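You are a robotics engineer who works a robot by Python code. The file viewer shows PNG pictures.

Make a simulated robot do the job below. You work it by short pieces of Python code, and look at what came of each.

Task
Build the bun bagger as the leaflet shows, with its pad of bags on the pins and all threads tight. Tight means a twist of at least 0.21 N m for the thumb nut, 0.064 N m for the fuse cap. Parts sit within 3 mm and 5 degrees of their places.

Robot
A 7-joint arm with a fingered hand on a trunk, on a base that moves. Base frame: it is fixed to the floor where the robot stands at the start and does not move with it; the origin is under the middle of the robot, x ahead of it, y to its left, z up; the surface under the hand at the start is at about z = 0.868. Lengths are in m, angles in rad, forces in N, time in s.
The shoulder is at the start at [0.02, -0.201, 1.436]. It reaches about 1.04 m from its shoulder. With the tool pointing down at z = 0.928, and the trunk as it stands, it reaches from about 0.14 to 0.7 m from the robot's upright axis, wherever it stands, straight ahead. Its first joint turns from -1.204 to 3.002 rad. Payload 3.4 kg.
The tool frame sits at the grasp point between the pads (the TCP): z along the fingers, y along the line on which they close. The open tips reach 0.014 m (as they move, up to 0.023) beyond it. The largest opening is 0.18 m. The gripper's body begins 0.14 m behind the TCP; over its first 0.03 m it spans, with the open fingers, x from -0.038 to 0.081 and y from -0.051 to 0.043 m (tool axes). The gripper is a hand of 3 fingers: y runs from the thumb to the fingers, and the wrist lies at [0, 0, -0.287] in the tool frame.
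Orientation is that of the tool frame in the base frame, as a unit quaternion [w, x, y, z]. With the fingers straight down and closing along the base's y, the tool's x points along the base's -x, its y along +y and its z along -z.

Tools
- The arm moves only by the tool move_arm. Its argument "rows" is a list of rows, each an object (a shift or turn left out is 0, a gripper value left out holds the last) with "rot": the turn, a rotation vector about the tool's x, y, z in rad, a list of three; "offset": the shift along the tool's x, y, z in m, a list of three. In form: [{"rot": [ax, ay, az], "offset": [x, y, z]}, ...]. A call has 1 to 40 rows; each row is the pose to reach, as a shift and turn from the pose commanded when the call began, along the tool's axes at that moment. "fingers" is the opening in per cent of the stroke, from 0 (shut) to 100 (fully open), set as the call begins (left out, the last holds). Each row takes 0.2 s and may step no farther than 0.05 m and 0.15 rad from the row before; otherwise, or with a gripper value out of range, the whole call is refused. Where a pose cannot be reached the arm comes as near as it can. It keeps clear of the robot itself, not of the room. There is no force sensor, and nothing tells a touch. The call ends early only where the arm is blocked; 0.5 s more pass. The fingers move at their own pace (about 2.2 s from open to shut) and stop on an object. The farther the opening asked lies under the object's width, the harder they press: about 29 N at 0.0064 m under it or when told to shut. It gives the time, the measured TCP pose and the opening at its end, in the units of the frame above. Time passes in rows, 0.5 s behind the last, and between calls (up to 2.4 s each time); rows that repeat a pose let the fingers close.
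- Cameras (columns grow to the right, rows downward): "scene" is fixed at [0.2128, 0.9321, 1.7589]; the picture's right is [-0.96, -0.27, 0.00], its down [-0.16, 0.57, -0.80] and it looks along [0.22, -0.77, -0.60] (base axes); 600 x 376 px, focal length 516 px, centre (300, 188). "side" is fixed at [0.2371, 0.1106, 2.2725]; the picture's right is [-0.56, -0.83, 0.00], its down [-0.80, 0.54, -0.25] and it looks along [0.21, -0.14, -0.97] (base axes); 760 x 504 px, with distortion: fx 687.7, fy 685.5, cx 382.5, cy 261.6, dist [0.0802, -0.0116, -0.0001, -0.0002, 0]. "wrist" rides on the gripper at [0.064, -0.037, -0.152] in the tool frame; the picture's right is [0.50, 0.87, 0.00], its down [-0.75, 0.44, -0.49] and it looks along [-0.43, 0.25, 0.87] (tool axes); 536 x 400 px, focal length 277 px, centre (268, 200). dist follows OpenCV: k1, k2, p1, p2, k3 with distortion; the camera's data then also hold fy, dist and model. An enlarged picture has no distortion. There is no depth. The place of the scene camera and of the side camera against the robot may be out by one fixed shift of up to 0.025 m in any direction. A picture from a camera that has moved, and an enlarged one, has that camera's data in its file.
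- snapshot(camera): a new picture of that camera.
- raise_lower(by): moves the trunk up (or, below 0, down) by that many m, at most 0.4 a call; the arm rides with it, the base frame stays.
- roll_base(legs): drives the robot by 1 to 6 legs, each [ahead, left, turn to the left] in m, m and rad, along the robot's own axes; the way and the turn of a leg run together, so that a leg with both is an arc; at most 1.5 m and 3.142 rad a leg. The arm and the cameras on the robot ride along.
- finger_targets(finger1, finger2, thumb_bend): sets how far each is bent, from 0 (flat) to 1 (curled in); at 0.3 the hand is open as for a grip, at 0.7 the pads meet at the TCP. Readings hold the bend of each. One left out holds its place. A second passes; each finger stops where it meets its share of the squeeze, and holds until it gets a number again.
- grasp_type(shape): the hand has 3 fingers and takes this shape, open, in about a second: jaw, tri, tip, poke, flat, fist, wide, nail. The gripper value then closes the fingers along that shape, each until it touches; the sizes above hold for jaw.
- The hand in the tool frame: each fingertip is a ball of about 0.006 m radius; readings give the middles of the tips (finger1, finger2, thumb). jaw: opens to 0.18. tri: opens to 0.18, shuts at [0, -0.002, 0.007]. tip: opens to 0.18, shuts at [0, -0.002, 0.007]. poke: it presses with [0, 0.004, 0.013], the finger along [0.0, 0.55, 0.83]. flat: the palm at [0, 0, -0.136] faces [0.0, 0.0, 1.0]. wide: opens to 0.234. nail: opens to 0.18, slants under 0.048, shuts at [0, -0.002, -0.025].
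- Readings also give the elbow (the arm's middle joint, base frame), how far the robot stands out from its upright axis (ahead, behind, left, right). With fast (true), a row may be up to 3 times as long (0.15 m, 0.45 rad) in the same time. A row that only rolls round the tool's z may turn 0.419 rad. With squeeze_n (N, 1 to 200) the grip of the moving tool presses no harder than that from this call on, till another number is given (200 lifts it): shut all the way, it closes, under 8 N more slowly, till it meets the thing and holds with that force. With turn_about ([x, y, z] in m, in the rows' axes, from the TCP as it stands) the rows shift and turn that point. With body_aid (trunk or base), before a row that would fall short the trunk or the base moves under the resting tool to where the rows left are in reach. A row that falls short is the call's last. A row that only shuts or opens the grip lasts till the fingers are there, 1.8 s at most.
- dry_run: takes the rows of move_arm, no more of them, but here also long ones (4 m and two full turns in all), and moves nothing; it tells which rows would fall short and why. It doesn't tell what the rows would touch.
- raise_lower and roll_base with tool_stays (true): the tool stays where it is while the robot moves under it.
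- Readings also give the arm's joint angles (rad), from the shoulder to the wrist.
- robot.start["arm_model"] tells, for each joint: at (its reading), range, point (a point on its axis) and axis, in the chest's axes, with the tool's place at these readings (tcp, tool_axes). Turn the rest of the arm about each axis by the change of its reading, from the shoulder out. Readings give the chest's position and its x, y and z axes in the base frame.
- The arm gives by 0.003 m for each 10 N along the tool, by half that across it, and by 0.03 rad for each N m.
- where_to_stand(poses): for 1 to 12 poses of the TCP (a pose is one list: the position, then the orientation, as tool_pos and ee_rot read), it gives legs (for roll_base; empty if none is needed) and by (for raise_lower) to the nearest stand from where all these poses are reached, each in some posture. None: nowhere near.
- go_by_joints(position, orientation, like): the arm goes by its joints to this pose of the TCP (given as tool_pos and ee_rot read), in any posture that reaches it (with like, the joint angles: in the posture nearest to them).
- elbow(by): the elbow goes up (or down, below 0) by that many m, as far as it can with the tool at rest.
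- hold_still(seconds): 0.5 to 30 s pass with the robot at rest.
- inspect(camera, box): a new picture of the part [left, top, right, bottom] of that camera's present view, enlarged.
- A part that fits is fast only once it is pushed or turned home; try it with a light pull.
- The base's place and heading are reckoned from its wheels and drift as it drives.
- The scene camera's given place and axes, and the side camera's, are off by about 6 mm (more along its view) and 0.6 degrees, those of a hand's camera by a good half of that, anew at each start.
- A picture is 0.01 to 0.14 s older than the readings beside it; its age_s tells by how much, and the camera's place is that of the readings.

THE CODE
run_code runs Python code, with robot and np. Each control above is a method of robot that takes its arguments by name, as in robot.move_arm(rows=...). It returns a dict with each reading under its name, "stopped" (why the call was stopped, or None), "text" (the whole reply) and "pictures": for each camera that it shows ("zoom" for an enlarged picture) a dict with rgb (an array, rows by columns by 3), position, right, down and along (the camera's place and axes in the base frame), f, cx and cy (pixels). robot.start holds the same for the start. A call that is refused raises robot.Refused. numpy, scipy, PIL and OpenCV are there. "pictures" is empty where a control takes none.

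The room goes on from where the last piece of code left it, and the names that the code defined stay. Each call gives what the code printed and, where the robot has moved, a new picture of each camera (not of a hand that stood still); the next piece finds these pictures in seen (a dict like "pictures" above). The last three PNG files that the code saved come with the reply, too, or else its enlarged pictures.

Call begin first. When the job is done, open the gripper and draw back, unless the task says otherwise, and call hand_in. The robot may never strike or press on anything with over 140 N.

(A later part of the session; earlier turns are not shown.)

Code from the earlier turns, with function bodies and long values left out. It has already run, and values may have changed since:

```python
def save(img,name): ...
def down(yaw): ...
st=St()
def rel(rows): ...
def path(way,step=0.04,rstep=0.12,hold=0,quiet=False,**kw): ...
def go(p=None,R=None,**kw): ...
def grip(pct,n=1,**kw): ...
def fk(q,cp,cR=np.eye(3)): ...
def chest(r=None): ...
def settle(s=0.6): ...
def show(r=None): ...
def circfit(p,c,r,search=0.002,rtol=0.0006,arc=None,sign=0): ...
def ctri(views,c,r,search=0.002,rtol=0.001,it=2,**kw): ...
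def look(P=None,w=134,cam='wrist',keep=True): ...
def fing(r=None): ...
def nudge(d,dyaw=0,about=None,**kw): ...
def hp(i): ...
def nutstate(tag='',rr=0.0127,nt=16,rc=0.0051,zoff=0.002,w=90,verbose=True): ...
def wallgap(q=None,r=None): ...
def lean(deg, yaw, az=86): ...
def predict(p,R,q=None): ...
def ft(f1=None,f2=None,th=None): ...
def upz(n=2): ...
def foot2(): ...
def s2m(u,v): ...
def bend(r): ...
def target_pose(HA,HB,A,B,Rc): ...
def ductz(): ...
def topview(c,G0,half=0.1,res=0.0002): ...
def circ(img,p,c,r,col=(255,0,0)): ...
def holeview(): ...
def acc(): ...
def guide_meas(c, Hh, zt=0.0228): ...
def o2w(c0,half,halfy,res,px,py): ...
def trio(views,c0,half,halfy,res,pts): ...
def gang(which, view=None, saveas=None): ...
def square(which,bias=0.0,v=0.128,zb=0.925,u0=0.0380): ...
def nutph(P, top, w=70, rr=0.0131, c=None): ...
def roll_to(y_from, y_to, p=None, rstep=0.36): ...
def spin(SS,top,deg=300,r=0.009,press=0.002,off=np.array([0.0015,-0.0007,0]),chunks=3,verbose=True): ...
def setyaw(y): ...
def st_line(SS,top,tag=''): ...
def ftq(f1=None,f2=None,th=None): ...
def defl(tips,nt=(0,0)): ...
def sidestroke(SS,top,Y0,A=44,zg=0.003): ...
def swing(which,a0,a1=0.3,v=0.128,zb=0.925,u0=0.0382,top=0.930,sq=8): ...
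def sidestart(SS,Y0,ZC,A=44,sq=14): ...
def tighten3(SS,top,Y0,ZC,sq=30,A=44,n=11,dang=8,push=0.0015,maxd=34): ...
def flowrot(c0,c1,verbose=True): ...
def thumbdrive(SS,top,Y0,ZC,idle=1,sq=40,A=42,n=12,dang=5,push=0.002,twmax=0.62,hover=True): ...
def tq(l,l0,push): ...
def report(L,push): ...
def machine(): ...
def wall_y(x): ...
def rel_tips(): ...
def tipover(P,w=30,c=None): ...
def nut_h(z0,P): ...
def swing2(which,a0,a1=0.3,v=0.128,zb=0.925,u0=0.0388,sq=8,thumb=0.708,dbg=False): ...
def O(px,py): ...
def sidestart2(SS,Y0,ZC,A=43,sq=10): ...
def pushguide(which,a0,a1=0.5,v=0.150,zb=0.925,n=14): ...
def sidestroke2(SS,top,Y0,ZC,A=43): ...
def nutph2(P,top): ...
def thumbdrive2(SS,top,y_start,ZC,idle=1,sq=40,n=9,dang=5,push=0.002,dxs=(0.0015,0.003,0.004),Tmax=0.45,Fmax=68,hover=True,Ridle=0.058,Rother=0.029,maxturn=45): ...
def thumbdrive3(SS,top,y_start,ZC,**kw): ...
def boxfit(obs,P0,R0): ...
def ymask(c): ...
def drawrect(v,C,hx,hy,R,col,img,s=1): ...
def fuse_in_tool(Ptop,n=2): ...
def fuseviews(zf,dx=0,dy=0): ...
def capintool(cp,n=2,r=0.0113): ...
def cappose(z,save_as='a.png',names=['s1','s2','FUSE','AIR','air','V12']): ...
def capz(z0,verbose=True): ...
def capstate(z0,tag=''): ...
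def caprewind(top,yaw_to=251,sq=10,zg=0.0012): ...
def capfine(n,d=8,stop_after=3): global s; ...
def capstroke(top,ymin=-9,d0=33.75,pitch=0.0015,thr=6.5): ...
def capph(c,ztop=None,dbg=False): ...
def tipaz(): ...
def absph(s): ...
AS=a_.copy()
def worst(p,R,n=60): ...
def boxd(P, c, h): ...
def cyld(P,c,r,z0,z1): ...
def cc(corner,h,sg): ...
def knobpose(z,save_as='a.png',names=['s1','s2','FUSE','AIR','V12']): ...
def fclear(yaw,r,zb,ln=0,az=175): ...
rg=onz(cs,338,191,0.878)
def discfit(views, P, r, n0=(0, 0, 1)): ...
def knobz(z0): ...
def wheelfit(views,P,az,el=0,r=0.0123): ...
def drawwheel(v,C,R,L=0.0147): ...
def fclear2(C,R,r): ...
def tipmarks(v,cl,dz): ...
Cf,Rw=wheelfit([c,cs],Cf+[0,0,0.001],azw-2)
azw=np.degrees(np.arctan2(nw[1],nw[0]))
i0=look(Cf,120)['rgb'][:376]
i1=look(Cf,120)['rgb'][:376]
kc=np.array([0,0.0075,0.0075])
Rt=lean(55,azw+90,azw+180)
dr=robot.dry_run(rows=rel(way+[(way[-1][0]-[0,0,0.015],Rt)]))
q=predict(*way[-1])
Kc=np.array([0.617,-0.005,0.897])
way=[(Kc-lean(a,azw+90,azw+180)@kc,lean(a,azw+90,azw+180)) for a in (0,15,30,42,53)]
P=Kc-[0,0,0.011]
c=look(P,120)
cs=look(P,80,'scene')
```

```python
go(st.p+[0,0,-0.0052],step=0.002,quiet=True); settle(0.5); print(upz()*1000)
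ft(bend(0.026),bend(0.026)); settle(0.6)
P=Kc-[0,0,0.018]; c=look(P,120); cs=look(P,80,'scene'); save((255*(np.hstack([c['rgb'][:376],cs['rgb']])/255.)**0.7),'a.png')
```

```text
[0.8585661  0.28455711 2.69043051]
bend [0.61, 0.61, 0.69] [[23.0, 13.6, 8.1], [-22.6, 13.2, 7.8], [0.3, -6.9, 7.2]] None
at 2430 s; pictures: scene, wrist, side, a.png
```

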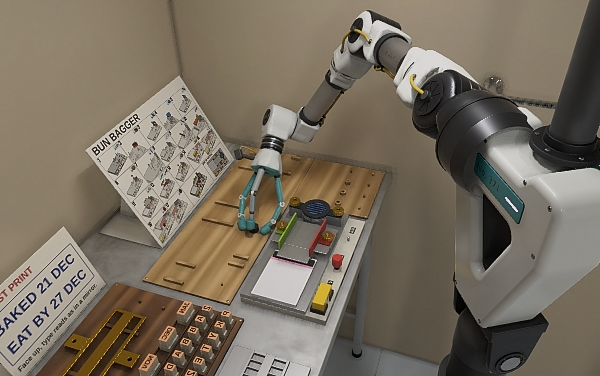

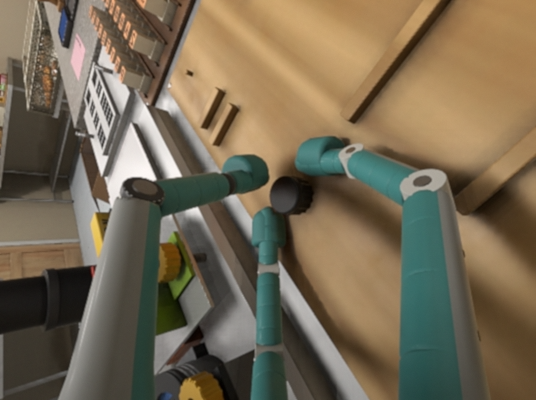

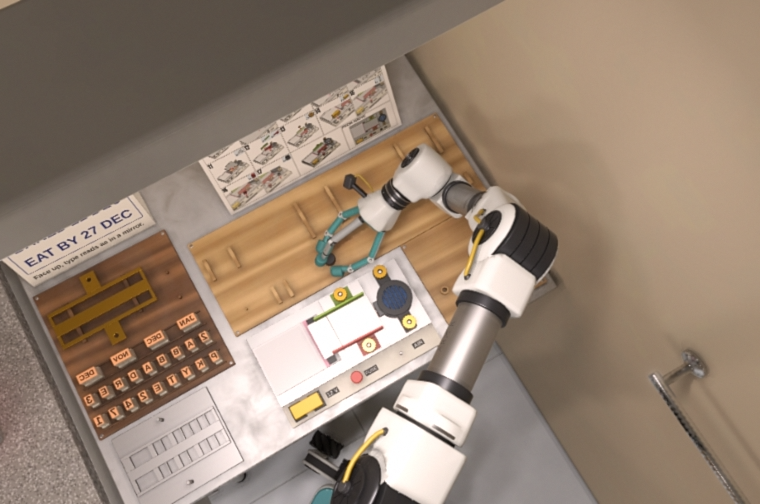

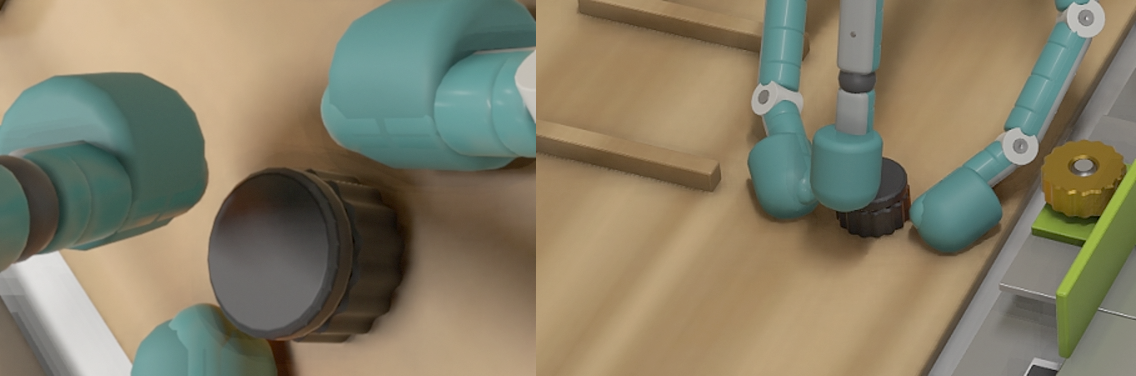

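```python
go(st.p+[0,0,0.05],step=0.01,quiet=True)
go([0.617,-0.012,0.945],down(160),quiet=True,rstep=0.1); grip(21,1,squeeze_n=10)
go([0.617,-0.012,0.915],down(150),step=0.015,quiet=True); settle(0.7); show()
KN=np.array([0.616,-0.012,0.8825]); c=look(KN,100); cs=look(KN,50,'scene')
for v in (c,cs): v['rgb']=(255*(v['rgb']/255.)**0.7).astype(np.uint8)
kn,rk=ctri([c,cs],KN,0.0123,0.005,0.0004)
save(np.hstack([circ(c['rgb'].copy(),c,kn,rk,(0,255,0))[:376],circ(cs['rgb'].copy(),cs,kn,rk,(0,255,0))]),'a.png')
```

```text
t 2437.0 p [ 0.6159 -0.0115  0.9161] yaw 150.2 z [-0.005 -0.003 -1.   ] w 0.0379 err [-1.1  0.5  1.1] rerr [-0.16  0.28  0.2 ] q [ 0.03  1.76 -0.63  1.72 -1.46  0.96 -0.53] elb [ 0.37 -0.18  1.41] 
[ 0.6176 -0.0126  0.8823] r [12.36, 12.2] [[1.9, 2.5], [-1.7, 1.0]]
at 2437 s; pictures: scene, wrist, side, a.png
```

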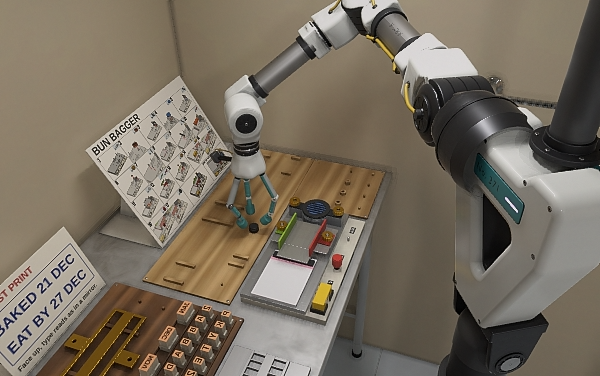

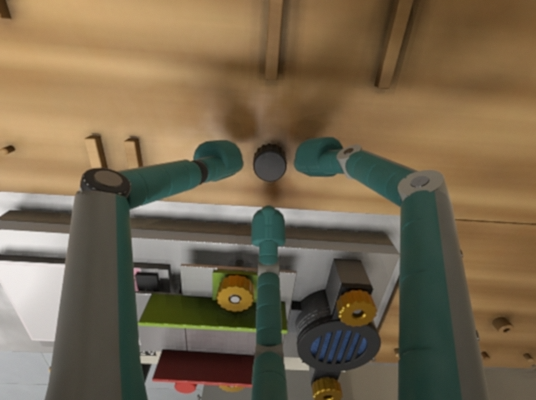

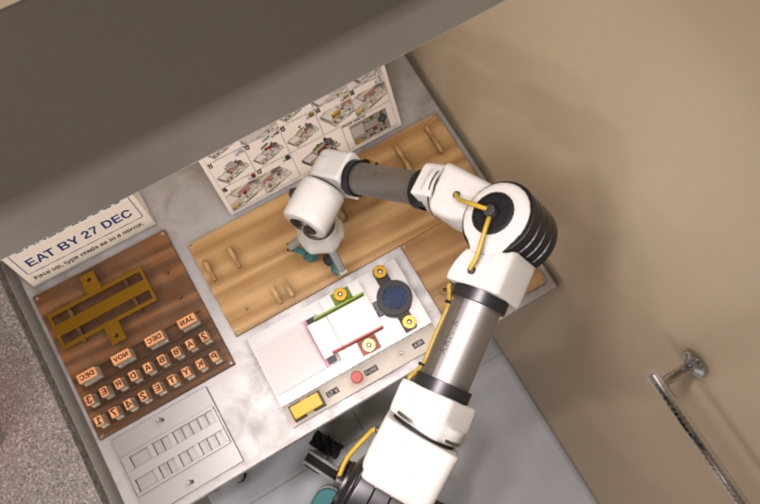

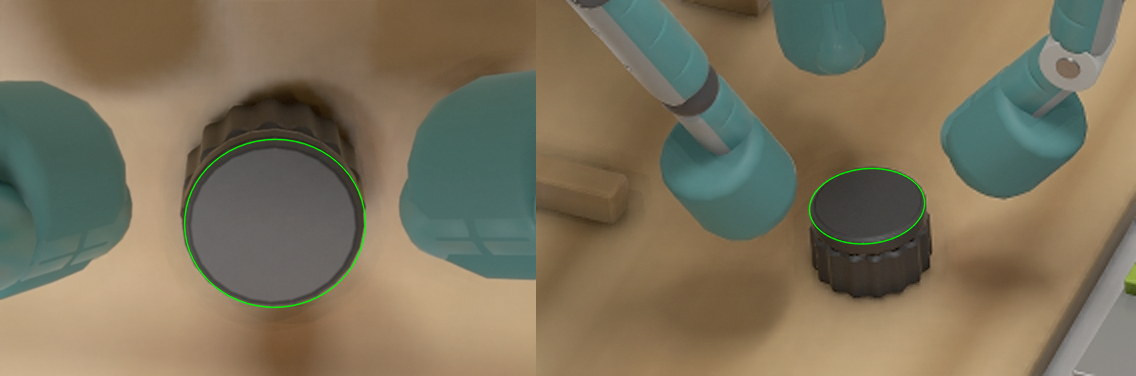

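```python
go([kn[0],kn[1]-0.0005,0.893],step=0.01,quiet=True); go([st.p[0],st.p[1],0.8845],step=0.004,quiet=True); settle(0.6)
c,o=capintool(kn,r=0.0124)
nudge([o[0]*0.7,o[1]*0.7,-0.0006],quiet=True); settle(0.5)
grip(0,2,squeeze_n=10); settle(0.6); fing()
go(st.p+[0,0,0.02],step=0.005,quiet=True); settle(0.5); fing()
s=nutstate('held',rr=0.0122,zoff=0.003)
if 0.019<st.r['width']<0.026:
    path([(np.array([0.61,-0.02,0.975]),st.R),(np.array([0.58,-0.18,0.975]),down(146)),(np.array([rg[0],rg[1]-0.0019,0.975]),down(142))],step=0.03,quiet=True); print(wallgap())
    go([rg[0]+0.0006,rg[1]-0.0022,0.905],step=0.02,quiet=True); go([st.p[0],st.p[1],0.8965],step=0.004,quiet=True); settle(0.6); show()
    P=np.array([rg[0],rg[1],0.8965]); c=look(P,100); cs=look(P,55,'scene'); t,_=ctri([c,cs],P,0.0124,0.003,0.0003); print('knob - ring',np.round((t-rg)*1000,1))
    save(np.hstack([c['rgb'][:376],cs['rgb']]),'a.png')
```

```text
cap top - ball plane centre [-0.6 -0.3  3.3] tool-cmd [ 0.1 -1.2  1.5]
w 0.0226 bend [0.66, 0.65, 0.65] tips [[0.0146, 0.0087, 0.0066], [-0.0145, 0.009, 0.0065], [0.0004, -0.0168, 0.0075]]
w 0.0226 bend [0.66, 0.65, 0.65] tips [[0.0146, 0.0087, 0.0066], [-0.0145, 0.009, 0.0065], [0.0004, -0.0168, 0.0075]]
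held yaw 150 q7 -0.52 cmdz 0.9039 up 2.9 nut z in hand 0.9 r 12.42 -> top 0.9059 phase -10.5 (0.9) twist [-0.16 -0.01 -0.28] xy [-0.5  0.5] w 0.0226
{'house': 0.068, 'elbow': 0.085, 'palm': 0.125, 'cam': 0.15, 'knuck': 0.11}
t 2451.6 p [ 0.4265 -0.2217  0.8972] yaw 141.9 z [ 0.004  0.001 -1.   ] w 0.0222 err [-1.3  2.   0.7] rerr [ 0.03 -0.25 -0.07] q [ 0.56  2.12 -1.8   1.8  -0.96  0.44 -1.22] elb [ 0.25 -0.2   1.5 ] 
[ 0.4278 -0.2227  0.896 ] r [12.35, 12.36] [[0.9, 1.3], [-0.7, 0.3]]
knob - ring [ 0.6 -1.1 18. ]
at 2452 s; pictures: scene, wrist, side, a.png
```

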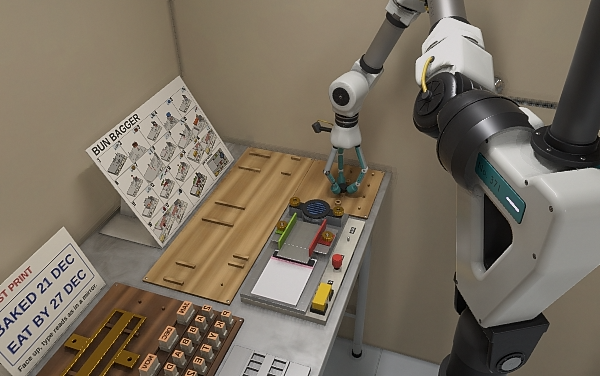

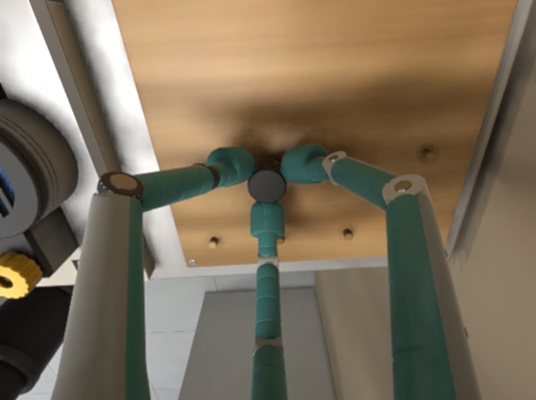

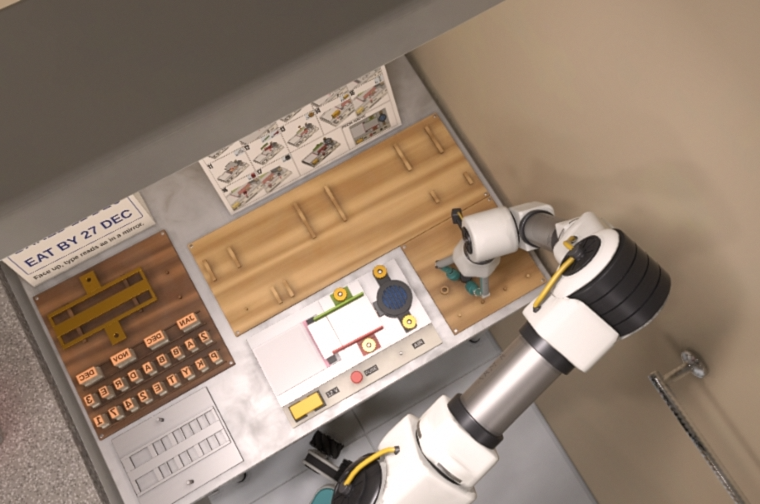

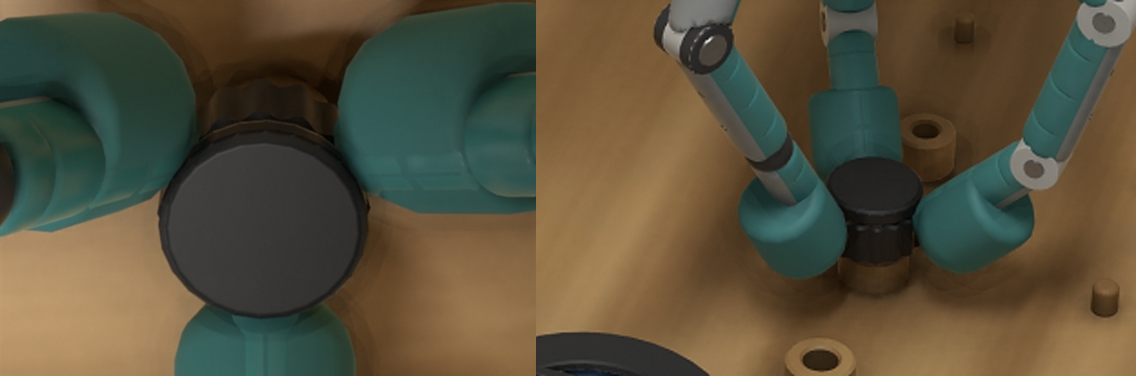

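```python
go(st.p+[-0.0004,0.0003,-0.0034],step=0.0015,quiet=True); settle(0.5)
grip(19,2,squeeze_n=8); settle(0.5); fing()
P=np.array([rg[0],rg[1],0.8932]); c=look(P,100); cs=look(P,55,'scene'); k2,_=ctri([c,cs],P,0.0124,0.003,0.0003); print('knob - ring',np.round((k2-rg)*1000,1))
go(st.p+[0,0,0.035],step=0.01,quiet=True)
st.r=robot.elbow(by=-0.05); show(); print(wallgap())
Rl=lean(14,176,86); Gk=k2-[0,0,0.0065]; Tk=Gk-Rl@np.array([0,0.0,0.007])-np.array([0,0.0005,0.001])
go(Tk+[0,0,0.03],Rl,quiet=True); go(Tk+[0,0,0.001],step=0.006,quiet=True); settle(0.6); show(); print(wallgap())
c,o=capintool(k2,r=0.0124); cs=look(P,55,'scene'); save(np.hstack([c['rgb'][:376],cs['rgb']]),'a.png')
```

```text
w 0.0332 bend [0.62, 0.63, 0.63] tips [[0.0196, 0.011, 0.0084], [-0.0199, 0.0119, 0.0077], [0.0008, -0.0242, 0.0074]]
[ 0.4274 -0.222   0.893 ] r [12.31, 12.31] [[1.9, 3.0], [-1.5, 0.7]]
knob - ring [ 0.2 -0.5 15. ]
t 2457.5 p [ 0.4254 -0.2242  0.9299] yaw 141.8 z [ 0.006 -0.    -1.   ] w 0.0329 err [-2.  -0.8  1.8] rerr [-0.   -0.36 -0.17] q [ 0.96  2.23 -1.85  1.8  -1.3   0.75 -1.04] elb [ 0.17 -0.21  1.47] 
{'house': 0.072, 'elbow': 0.044, 'palm': 0.123, 'cam': 0.149, 'knuck': 0.107}
t 2461.5 p [ 0.4254 -0.2194  0.8944] yaw 175.7 z [-0.017 -0.246 -0.969] w 0.0329 err [-2.1  1.5  1.2] rerr [-0.25 -0.05 -0.26] q [ 0.8   2.09 -1.72  1.92 -1.8   0.77 -1.02] elb [ 0.23 -0.21  1.47] 
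{'house': 0.139, 'elbow': 0.052, 'palm': 0.162, 'cam': 0.238, 'knuck': 0.156}
cap top - ball plane centre [-0.5  0.1  3.8] tool-cmd [-0.  -0.3  2.7]
at 2461 s; pictures: scene, wrist, side, a.png
```

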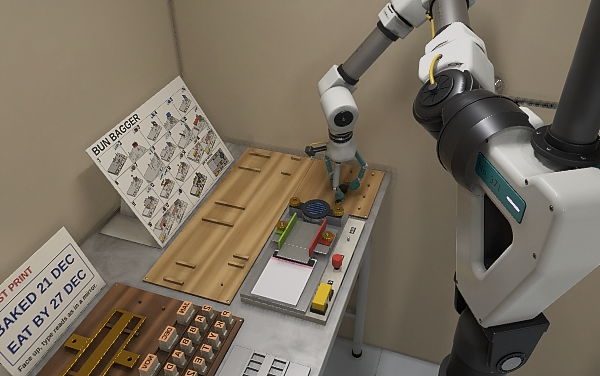

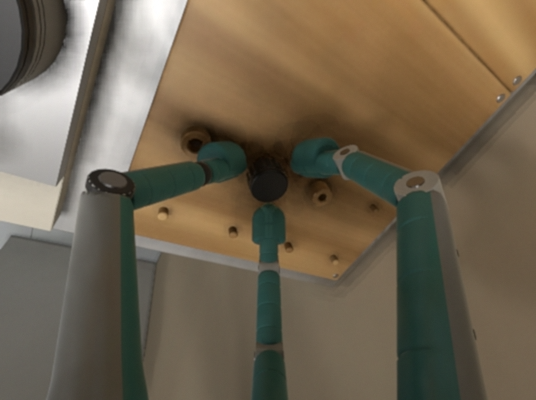

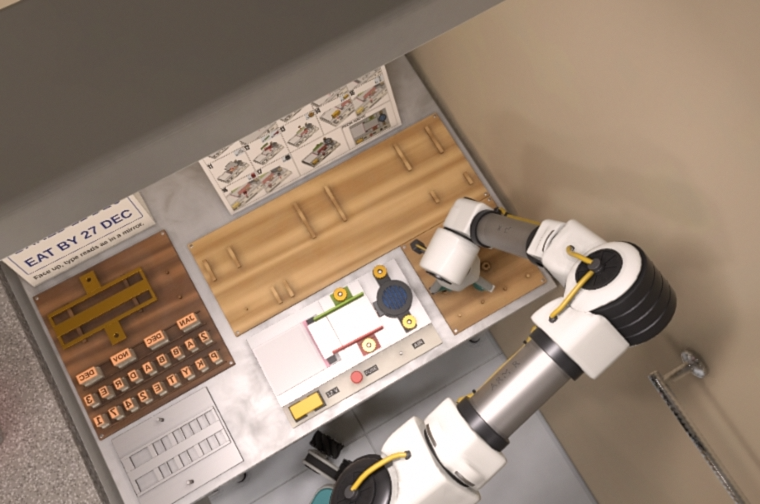

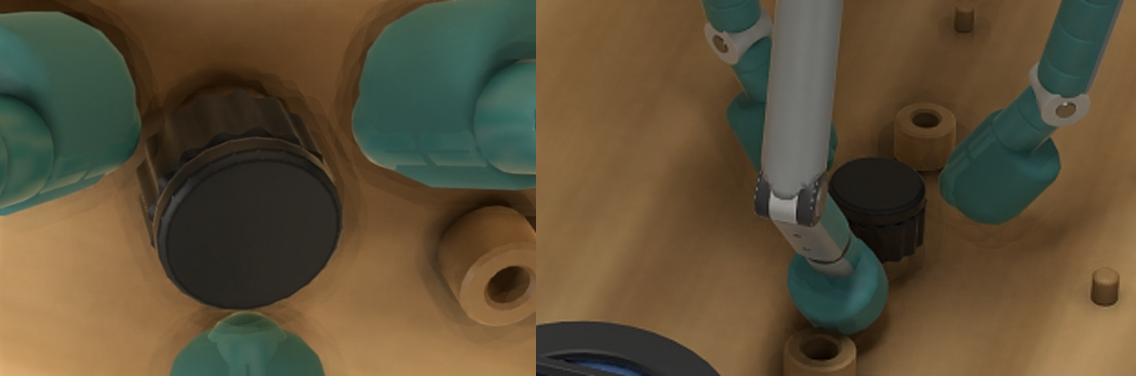

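```python
nudge([0,0.0003,-0.0016],quiet=True); settle(0.5); c,o=capintool(k2,r=0.0124)
grip(0,2,squeeze_n=7); settle(0.6); fing()
go(st.p+[0,0,0.014],step=0.004,quiet=True); settle(0.5); fing()
P=k2+[0,0,0.014]; c=look(P,100); cs=look(P,55,'scene'); t,_=ctri([c,cs],P,0.0124,0.003,0.0003); t,tl=discfit([c,cs],t,0.0124)
kin=st.R.T@(t-st.p)
Rs=lean(12,263,173); Ts=np.array([AS[0]-0.0008,AS[1]-0.0012,0.9135])-Rs@kin
way=[(np.array([st.p[0],st.p[1],0.975]),st.R),(np.array([0.40,-0.11,0.98]),lean(13,215,125)),(np.array([Ts[0],Ts[1],0.975]),Rs)]
dr=robot.dry_run(rows=rel(way+[(Ts-[0,0,0.014],Rs)])); print(dr['text'])
if 'every row' in dr['text'] and 0.019<st.r['width']<0.027:
    path(way,step=0.03,quiet=True); go(Ts+[0,0,0.01],step=0.02,quiet=True); go(Ts,step=0.006,quiet=True); settle(0.7); show(); fing(); print(wallgap())
    t,c,cs,cl=knobpose(0.9135); t2,tl=discfit([c,cs],t,0.0123)
```

```text
cap top - ball plane centre [-1.1 -0.9  4. ] tool-cmd [0.3 0.4 4.1]
w 0.023 bend [0.66, 0.65, 0.65] tips [[0.014, 0.0077, 0.0067], [-0.0142, 0.0084, 0.007], [0.0002, -0.0165, 0.0071]]
w 0.023 bend [0.66, 0.65, 0.65] tips [[0.014, 0.0077, 0.0067], [-0.0142, 0.0084, 0.007], [0.0002, -0.0154, 0.0069]]
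[ 0.4271 -0.2238  0.9068] r [12.33, 12.04] [[0.1, 0.2], [-0.1, 0.1]]
disc [ 0.4267 -0.224   0.9061] tilt about x,y [-1.2 -1.5] score -2.71
every row is in reach
fingertips at the last pose, as now bent (base frame): [[0.378, -0.01, 0.895], [0.376, -0.039, 0.895], [0.353, -0.021, 0.891]]
t 2473.3 p [ 0.3671 -0.0227  0.9156] yaw 262.7 z [ 0.205 -0.026 -0.978] w 0.0243 err [-1.2  1.5  2.5] rerr [ 0.04  0.04 -0.33] q [ 1.35  2.35 -2.05  2.47 -2.2   0.92 -2.24] elb [ 0.09 -0.22  1.39] 
w 0.0243 bend [0.66, 0.65, 0.65] tips [[0.014, 0.008, 0.0072], [-0.0152, 0.0092, 0.0063], [-0.0001, -0.0176, 0.0072]]
{'house': 0.27, 'elbow': 0.035, 'palm': 0.319, 'cam': 0.429, 'knuck': 0.305}
loc [-0.23 -0.27 -0.66] [-0.    0.05  0.02] ['s1', 's2', 'FUSE'] | true tool - cmd [-0.04  1.38  1.35] [ 0.03  0.   -0.32]
[ 0.3692 -0.0234  0.9157] r [12.25, 12.53] [[0.9, 1.0], [0.5, 0.5]]
knob top - shaft axis [-3.33  0.55] z 0.9157
disc [ 0.369  -0.0233  0.9159] tilt about x,y [ 0.4 -0.4] score -2.66
at 2473 s; pictures: scene, wrist, side, a.png
```

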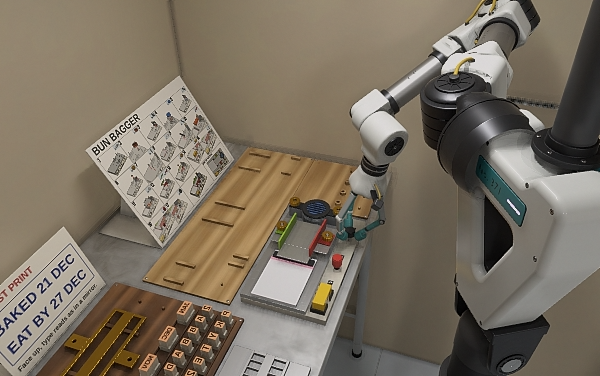

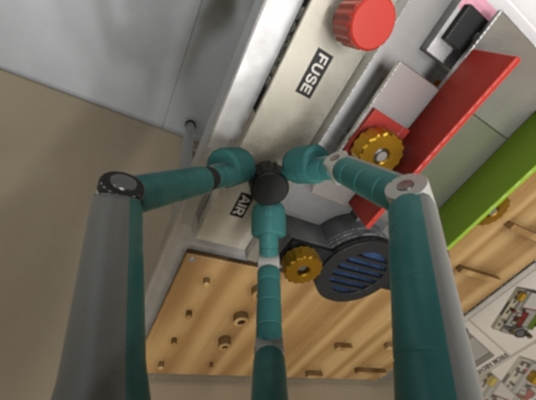

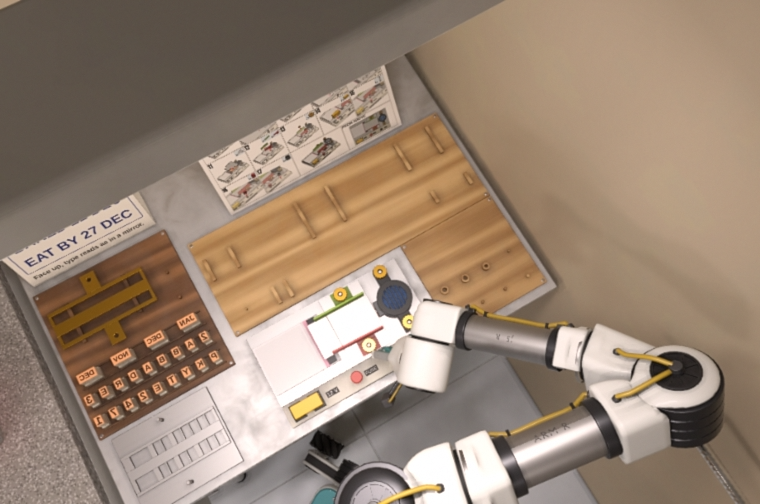

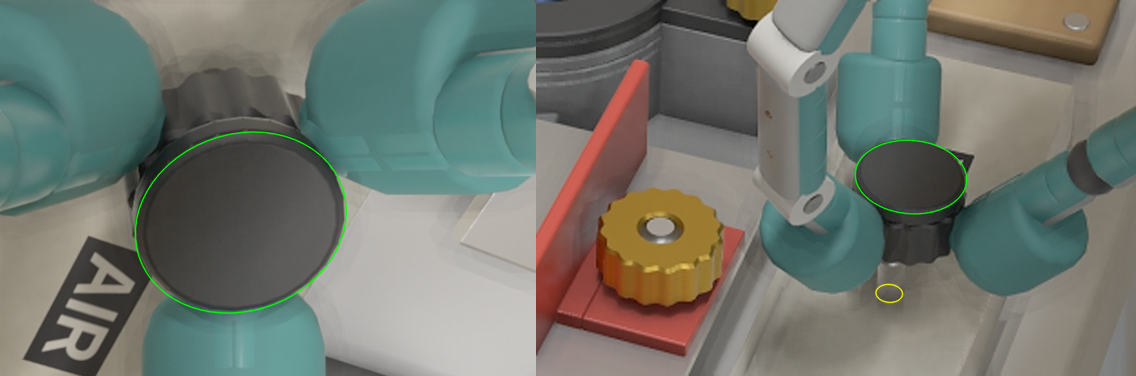

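```python
go(st.p+[0.0036,-0.0006,0],step=0.002,quiet=True); go(st.p+[0,0,-0.0068],step=0.003,quiet=True); settle(0.6)
t,c,cs,cl=knobpose(0.909); t2,tl=discfit([c,cs],t,0.0123); fing(); z,_=knobz(0.909)
```

```text
loc [0.06 0.8  0.39] [-0.01  0.07  0.02] ['s1', 's2', 'FUSE', 'AIR'] | true tool - cmd [0.77 1.35 1.66] [-0.01  0.09 -0.29]
[ 0.374  -0.0241  0.9087] r [12.25, 12.45] [[0.6, 0.7], [0.3, 0.4]]
knob top - shaft axis [ 1.43 -0.1 ] z 0.9087
disc [ 0.3738 -0.0239  0.9086] tilt about x,y [-1.6 -1.9] score -2.66
w 0.0243 bend [0.66, 0.65, 0.65] tips [[0.0139, 0.0079, 0.006], [-0.0152, 0.0092, 0.0063], [-0.0004, -0.016, 0.0063]]
   cmd 0.9063 scene top z 0.9091 lat [1.5 0.2] r 12.45 s 1.18 up [0.9 0.6 1.3] w 0.0243
at 2476 s; pictures: scene, wrist, side, a.png
```

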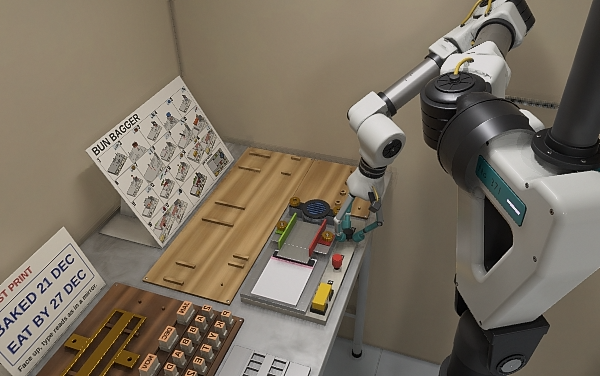

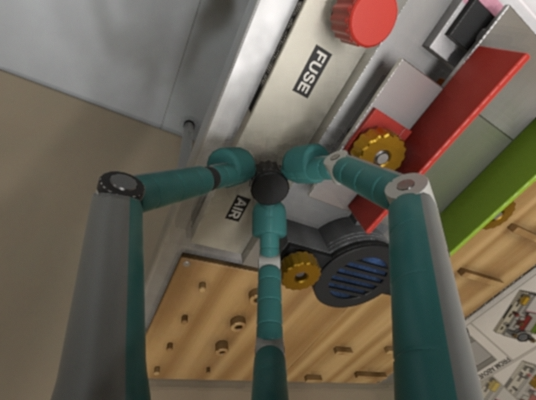

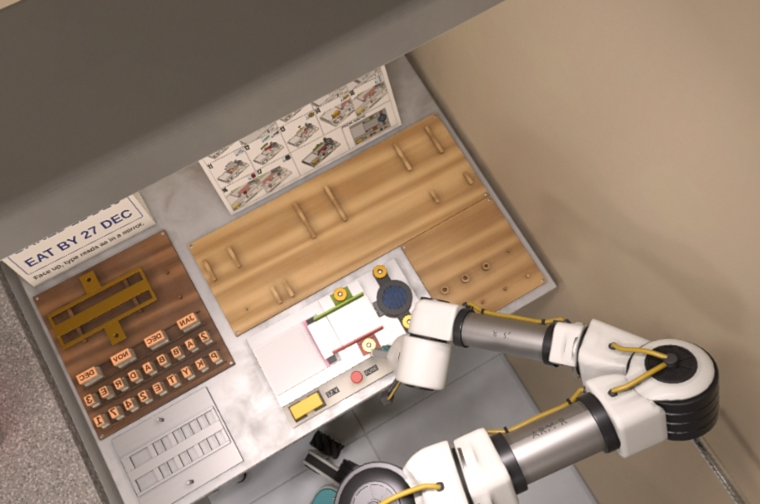

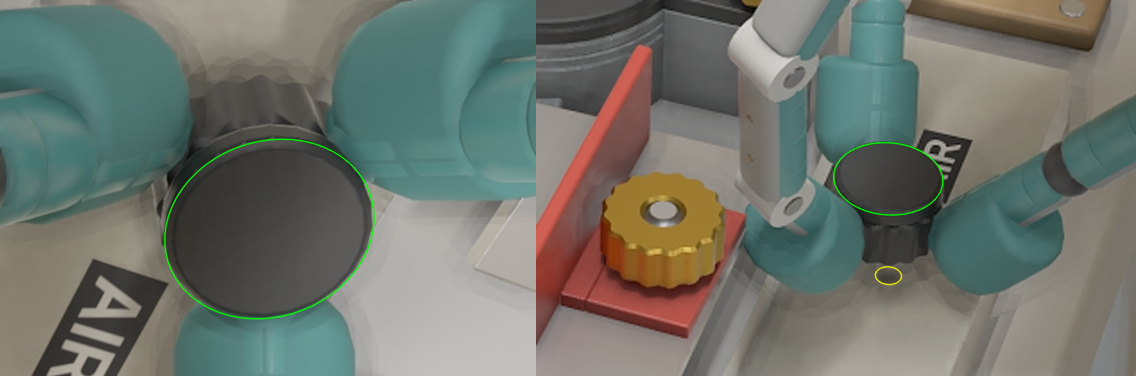

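```python
def knobz2(z0):
    cs=look([AS[0],AS[1],z0-0.005],55,'scene'); cs['rgb']=(255*(cs['rgb']/255.)**0.7).astype(np.uint8)
    n1,r1,s1=circfit(cs,np.array([AS[0],AS[1],z0]),0.0123,0.003,0.0002)
    o=np.array(cs['position']); d=n1-o; k=((AS[:2]-o[:2])@d[:2])/(d[:2]@d[:2]); X=o+k*d
    print('   cmd',np.round(st.p,4),'top z %.4f lat'%X[2],np.round((X-AS)[:2]*1000,1),'s %.2f'%s1,'up',np.round(upz(1)*1000,1),tipaz()[1]); return X,cs
X,cs=knobz2(0.909)
for k in range(3):
    ex=X[0]-AS[0]+0.0001
    if abs(ex)<0.0003: break
    go(st.p+[-ex*0.8,0,0],quiet=True); settle(0.5); X,cs=knobz2(X[2])
ims=[]
for k in range(7):
    ex=X[0]-AS[0]
    go(st.p+[-0.5*ex,0,-0.0013],step=0.001,quiet=True); settle(0.5); X,cs=knobz2(X[2]-0.0007); ims.append(cs['rgb'][:,220:480])
    if X[2]<0.9015 or st.p[2]<0.8975: break
save(np.hstack(ims),'b.png'); t,c,cs,cl=knobpose(X[2]); discfit([c,cs],t,0.0123); fing()
```

```text
cmd [ 0.3719 -0.0248  0.9063] top z 0.9091 lat [1.5 0.2] s 1.17 up [0.9 0.6 1.3] [16.  17.8 16. ]
   cmd [ 0.3707 -0.0248  0.9063] top z 0.9091 lat [-0.8 -0.1] s 1.15 up [1.5 0.6 1.8] [15.8 17.8 16. ]
   cmd [ 0.3712 -0.0248  0.9063] top z 0.9097 lat [-1.  -0.2] s 1.14 up [1.  0.5 1.7] [16.  18.  16.7]
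   cmd [ 0.372  -0.0248  0.9063] top z 0.9099 lat [0.7 0.1] s 1.09 up [-0.9 -0.1  2.8] [16.  18.  16.7]
   cmd [ 0.3716 -0.0248  0.905 ] top z 0.9079 lat [0.6 0.1] s 1.15 up [0.9 0.3 1.7] [16.6 18.  16.7]
   cmd [ 0.3713 -0.0248  0.9037] top z 0.9065 lat [-1.  -0.2] s 1.22 up [0.6 0.8 0.3] [14.8 15.6 16.5]
   cmd [ 0.3718 -0.0248  0.9024] top z 0.9041 lat [-1.1 -0.2] s 1.21 up [-0.7  1.7  2.1] [13.8 15.6 16.5]
   cmd [ 0.3723 -0.0248  0.9011] top z 0.9027 lat [-1.  -0.1] s 1.21 up [ 0.7 -0.5  1.1] [14.  15.6 16.4]
   cmd [ 0.3728 -0.0248  0.8998] top z 0.9013 lat [-0.7 -0.1] s 1.22 up [-0.2  1.3  0.1] [14.  15.6 17.4]
loc [-0.72  0.27  1.12] [-0.02  0.    0.05] ['s2', 'FUSE', 'AIR'] | true tool - cmd [-0.85  1.61  1.24] [ 0.08  0.02 -0.24]
[ 0.3712 -0.0237  0.9014] r [12.38, 12.42] [[0.6, 0.7], [0.3, 0.4]]
knob top - shaft axis [-1.34  0.29] z 0.9014
disc [ 0.371  -0.0235  0.9017] tilt about x,y [ 0.3 -5.8] score -2.91
w 0.023 bend [0.67, 0.66, 0.65] tips [[0.0128, 0.0056, 0.0056], [-0.014, 0.0069, 0.0057], [0.0002, -0.0174, 0.0066]]
at 2485 s; pictures: scene, wrist, side, b.png, a.png
```

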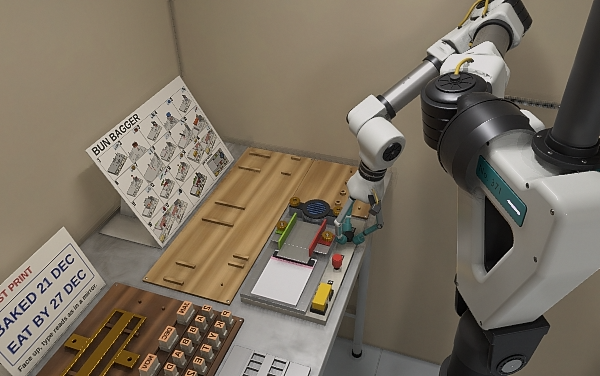

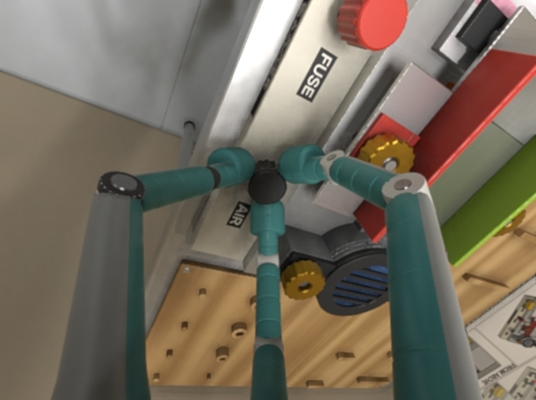

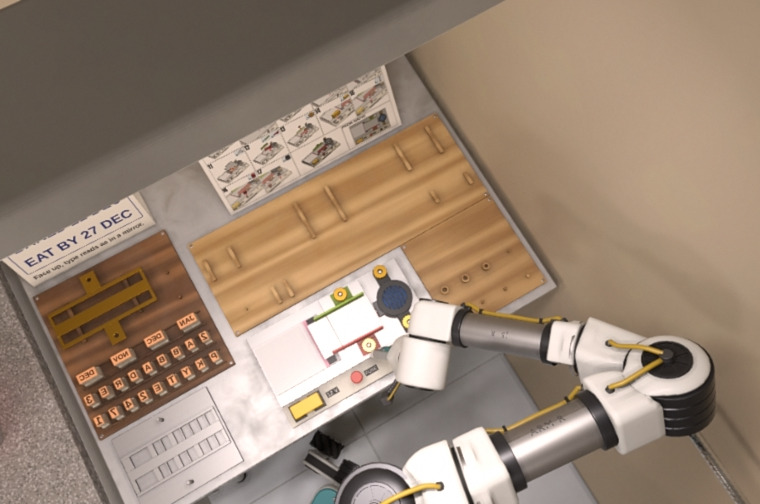

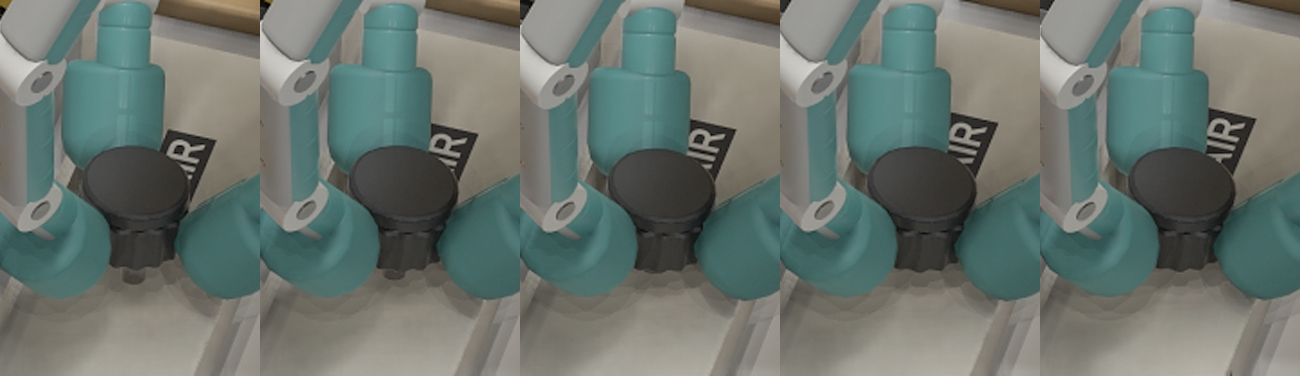

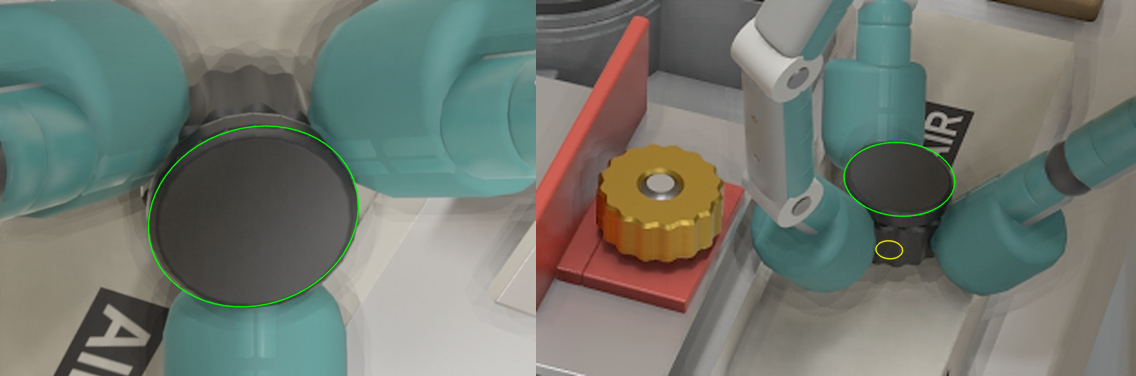

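```python
grip(18,2); settle(0.7); fing(); X,cs0=knobz2(0.900); c0=look([AS[0],AS[1],X[2]],100)
go(st.p+[0,0,0.004],step=0.002,quiet=True); settle(0.5); X,cs1=knobz2(X[2]); c1=look([AS[0],AS[1],X[2]],100)
save(np.vstack([np.hstack([c0['rgb'][:376],cs0['rgb']]),np.hstack([c1['rgb'][:376],cs1['rgb']])]),'a.png')
```

```text
w 0.0338 bend [0.63, 0.63, 0.62] tips [[0.0189, 0.0102, 0.0069], [-0.0198, 0.0111, 0.007], [0.0, -0.0225, 0.0073]]
   cmd [ 0.3728 -0.0248  0.8998] top z 0.8974 lat [-0.9 -0.1] s 0.91 up [ 0.4  1.2 -0.2] [21.5 22.7 22.5]
   cmd [ 0.3728 -0.0248  0.9038] top z 0.8957 lat [-0.1 -0. ] s 1.29 up [0.7 0.7 0.7] [23.1 22.7 22.5]
at 2489 s; pictures: scene, wrist, side, a.png
```

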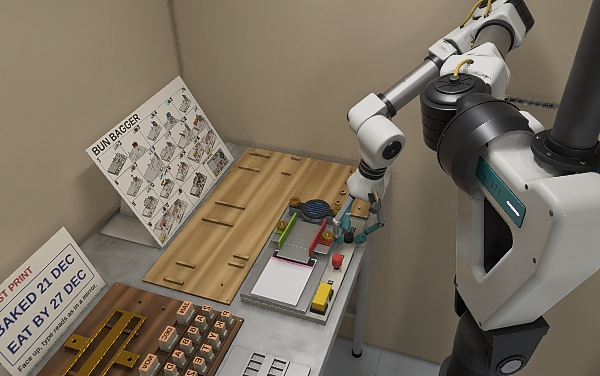

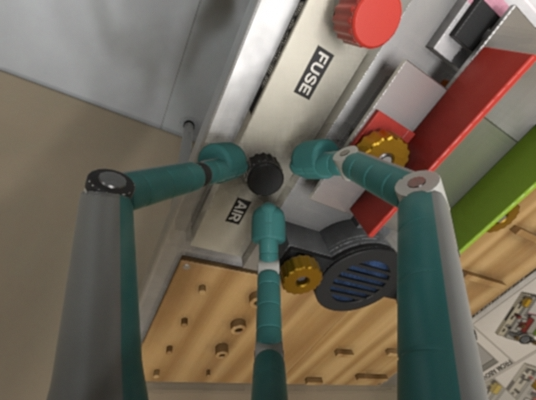

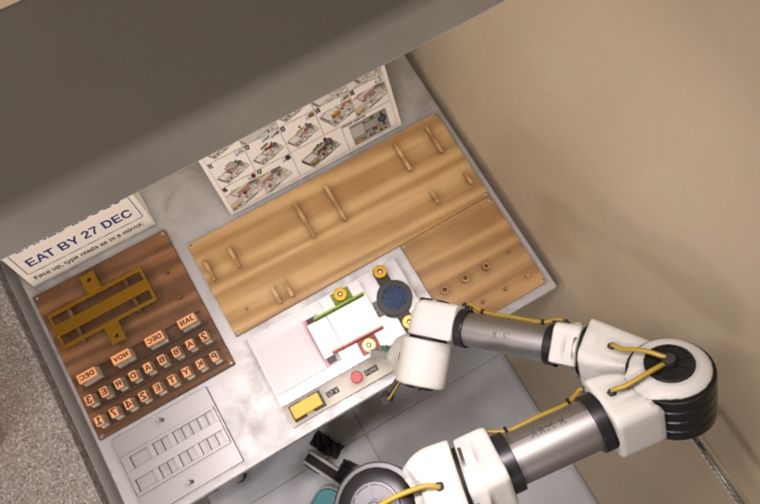

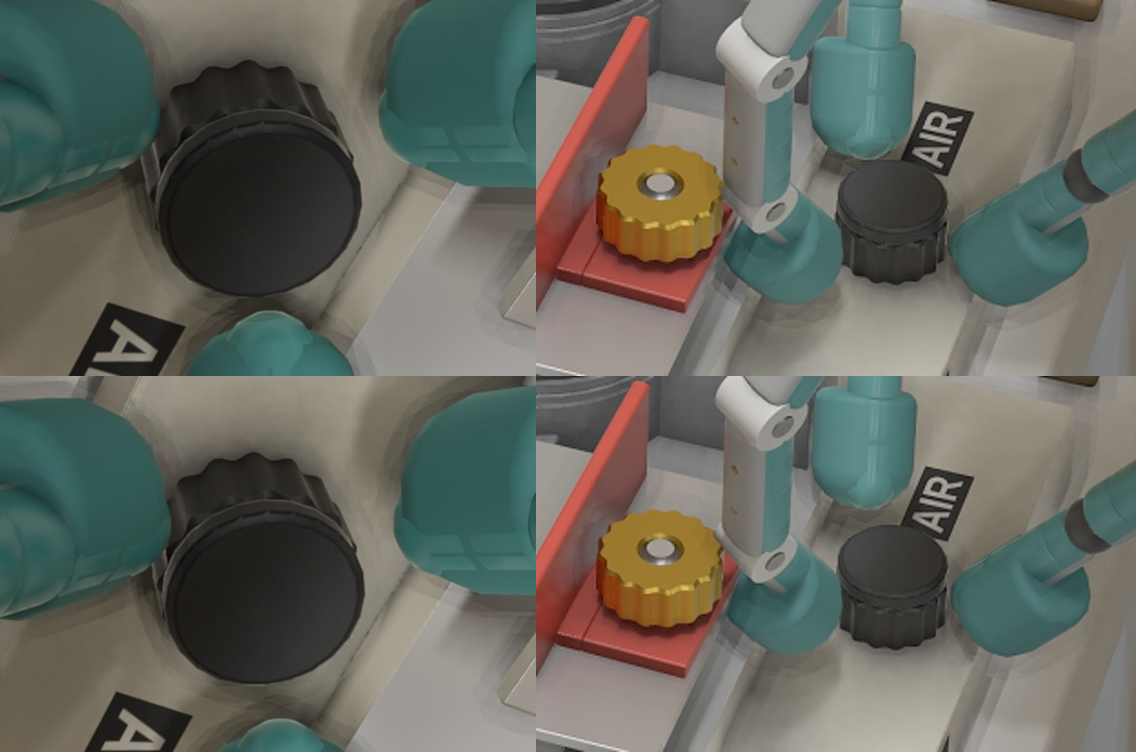

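```python
go(st.p+[0,0,0.025],step=0.008,quiet=True); settle(0.5); X0,cs0=knobz2(0.8957)
go([AS[0],AS[1],0.935],lean(6,258,173),quiet=True)
def press2(P,R,depth=0.014,lim=0.008,chunk=0.002,tip=np.array([0,0.0025,0.0165]),off=np.array([0.0004,0.0012,0])):
    t=np.array(P,float)-R@tip-off
    go(t+[0,0,0.014],R,quiet=True); grip(0,1,squeeze_n=200); settle(0.6); fing()
    go(t+[0,0,0.002],step=0.005,quiet=True); done=0
    while done<depth:
        go(st.p+[0,0,-chunk],step=0.001,quiet=True); done+=chunk
        c=look(w=536,keep=False); u=c['tp'][2]-st.p[2]; tips=np.array(st.r['fingertips'])
        print('  cmd %.4f up %.1f toolz %.4f'%(st.p[2],u*1000,c['tp'][2]),'xy',np.round((c['tp']-st.p)[:2]*1000,1),np.round(tips*1000).tolist())
        if u>lim or st.r['stopped']: break
    im=look(P,70,'scene')['rgb']
    go(st.p+[0,0,done+0.014],step=0.005,quiet=True); return im
im=press2([AS[0],AS[1],0.8965],lean(6,258,173),lim=0.0085)
grip(25,2,squeeze_n=10); settle(0.5); X1,cs1=knobz2(0.895)
save(np.hstack([cs0['rgb'],im,cs1['rgb']]),'a.png')
```

```text
cmd [ 0.3728 -0.0248  0.9288] top z 0.8956 lat [-0.1 -0. ] s 1.33 up [1.6 1.4 1.2] [23.1 22.7 22.5]
w 0.0005 bend [0.7, 0.7, 0.74] tips [[0.0042, 0.0043, 0.0068], [-0.0028, 0.0039, 0.0064], [0.0002, -0.0009, 0.0034]]
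  cmd 0.9126 up 0.7 toolz 0.9133 xy [0.5 0.9] [[4.0, 4.0, 7.0], [-3.0, 4.0, 6.0], [0.0, -1.0, 3.0]]
  cmd 0.9106 up 0.9 toolz 0.9115 xy [0.5 0.6] [[4.0, 4.0, 7.0], [-3.0, 4.0, 6.0], [0.0, -1.0, 3.0]]
  cmd 0.9086 up 2.5 toolz 0.9111 xy [0.3 0.5] [[4.0, 4.0, 7.0], [-3.0, 4.0, 6.0], [0.0, -1.0, 3.0]]
  cmd 0.9066 up 5.5 toolz 0.9121 xy [1.9 0.5] [[4.0, 4.0, 7.0], [-3.0, 4.0, 6.0], [0.0, -1.0, 3.0]]
  cmd 0.9046 up 7.2 toolz 0.9119 xy [2.  0.2] [[4.0, 4.0, 7.0], [-3.0, 4.0, 6.0], [0.0, -1.0, 3.0]]
  cmd 0.9026 up 7.8 toolz 0.9105 xy [1.1 0.3] [[4.0, 4.0, 7.0], [-3.0, 4.0, 6.0], [0.0, -1.0, 3.0]]
  cmd 0.9006 up 9.6 toolz 0.9103 xy [1.2 0.3] [[4.0, 4.0, 7.0], [-3.0, 4.0, 6.0], [0.0, -1.0, 3.0]]
   cmd [ 0.368  -0.0245  0.9286] top z 0.8964 lat [-0.2 -0. ] s 1.47 up [1.6 0.8 2. ] [29.4 28.3 29.2]
at 2504 s; pictures: scene, wrist, side, a.png
```

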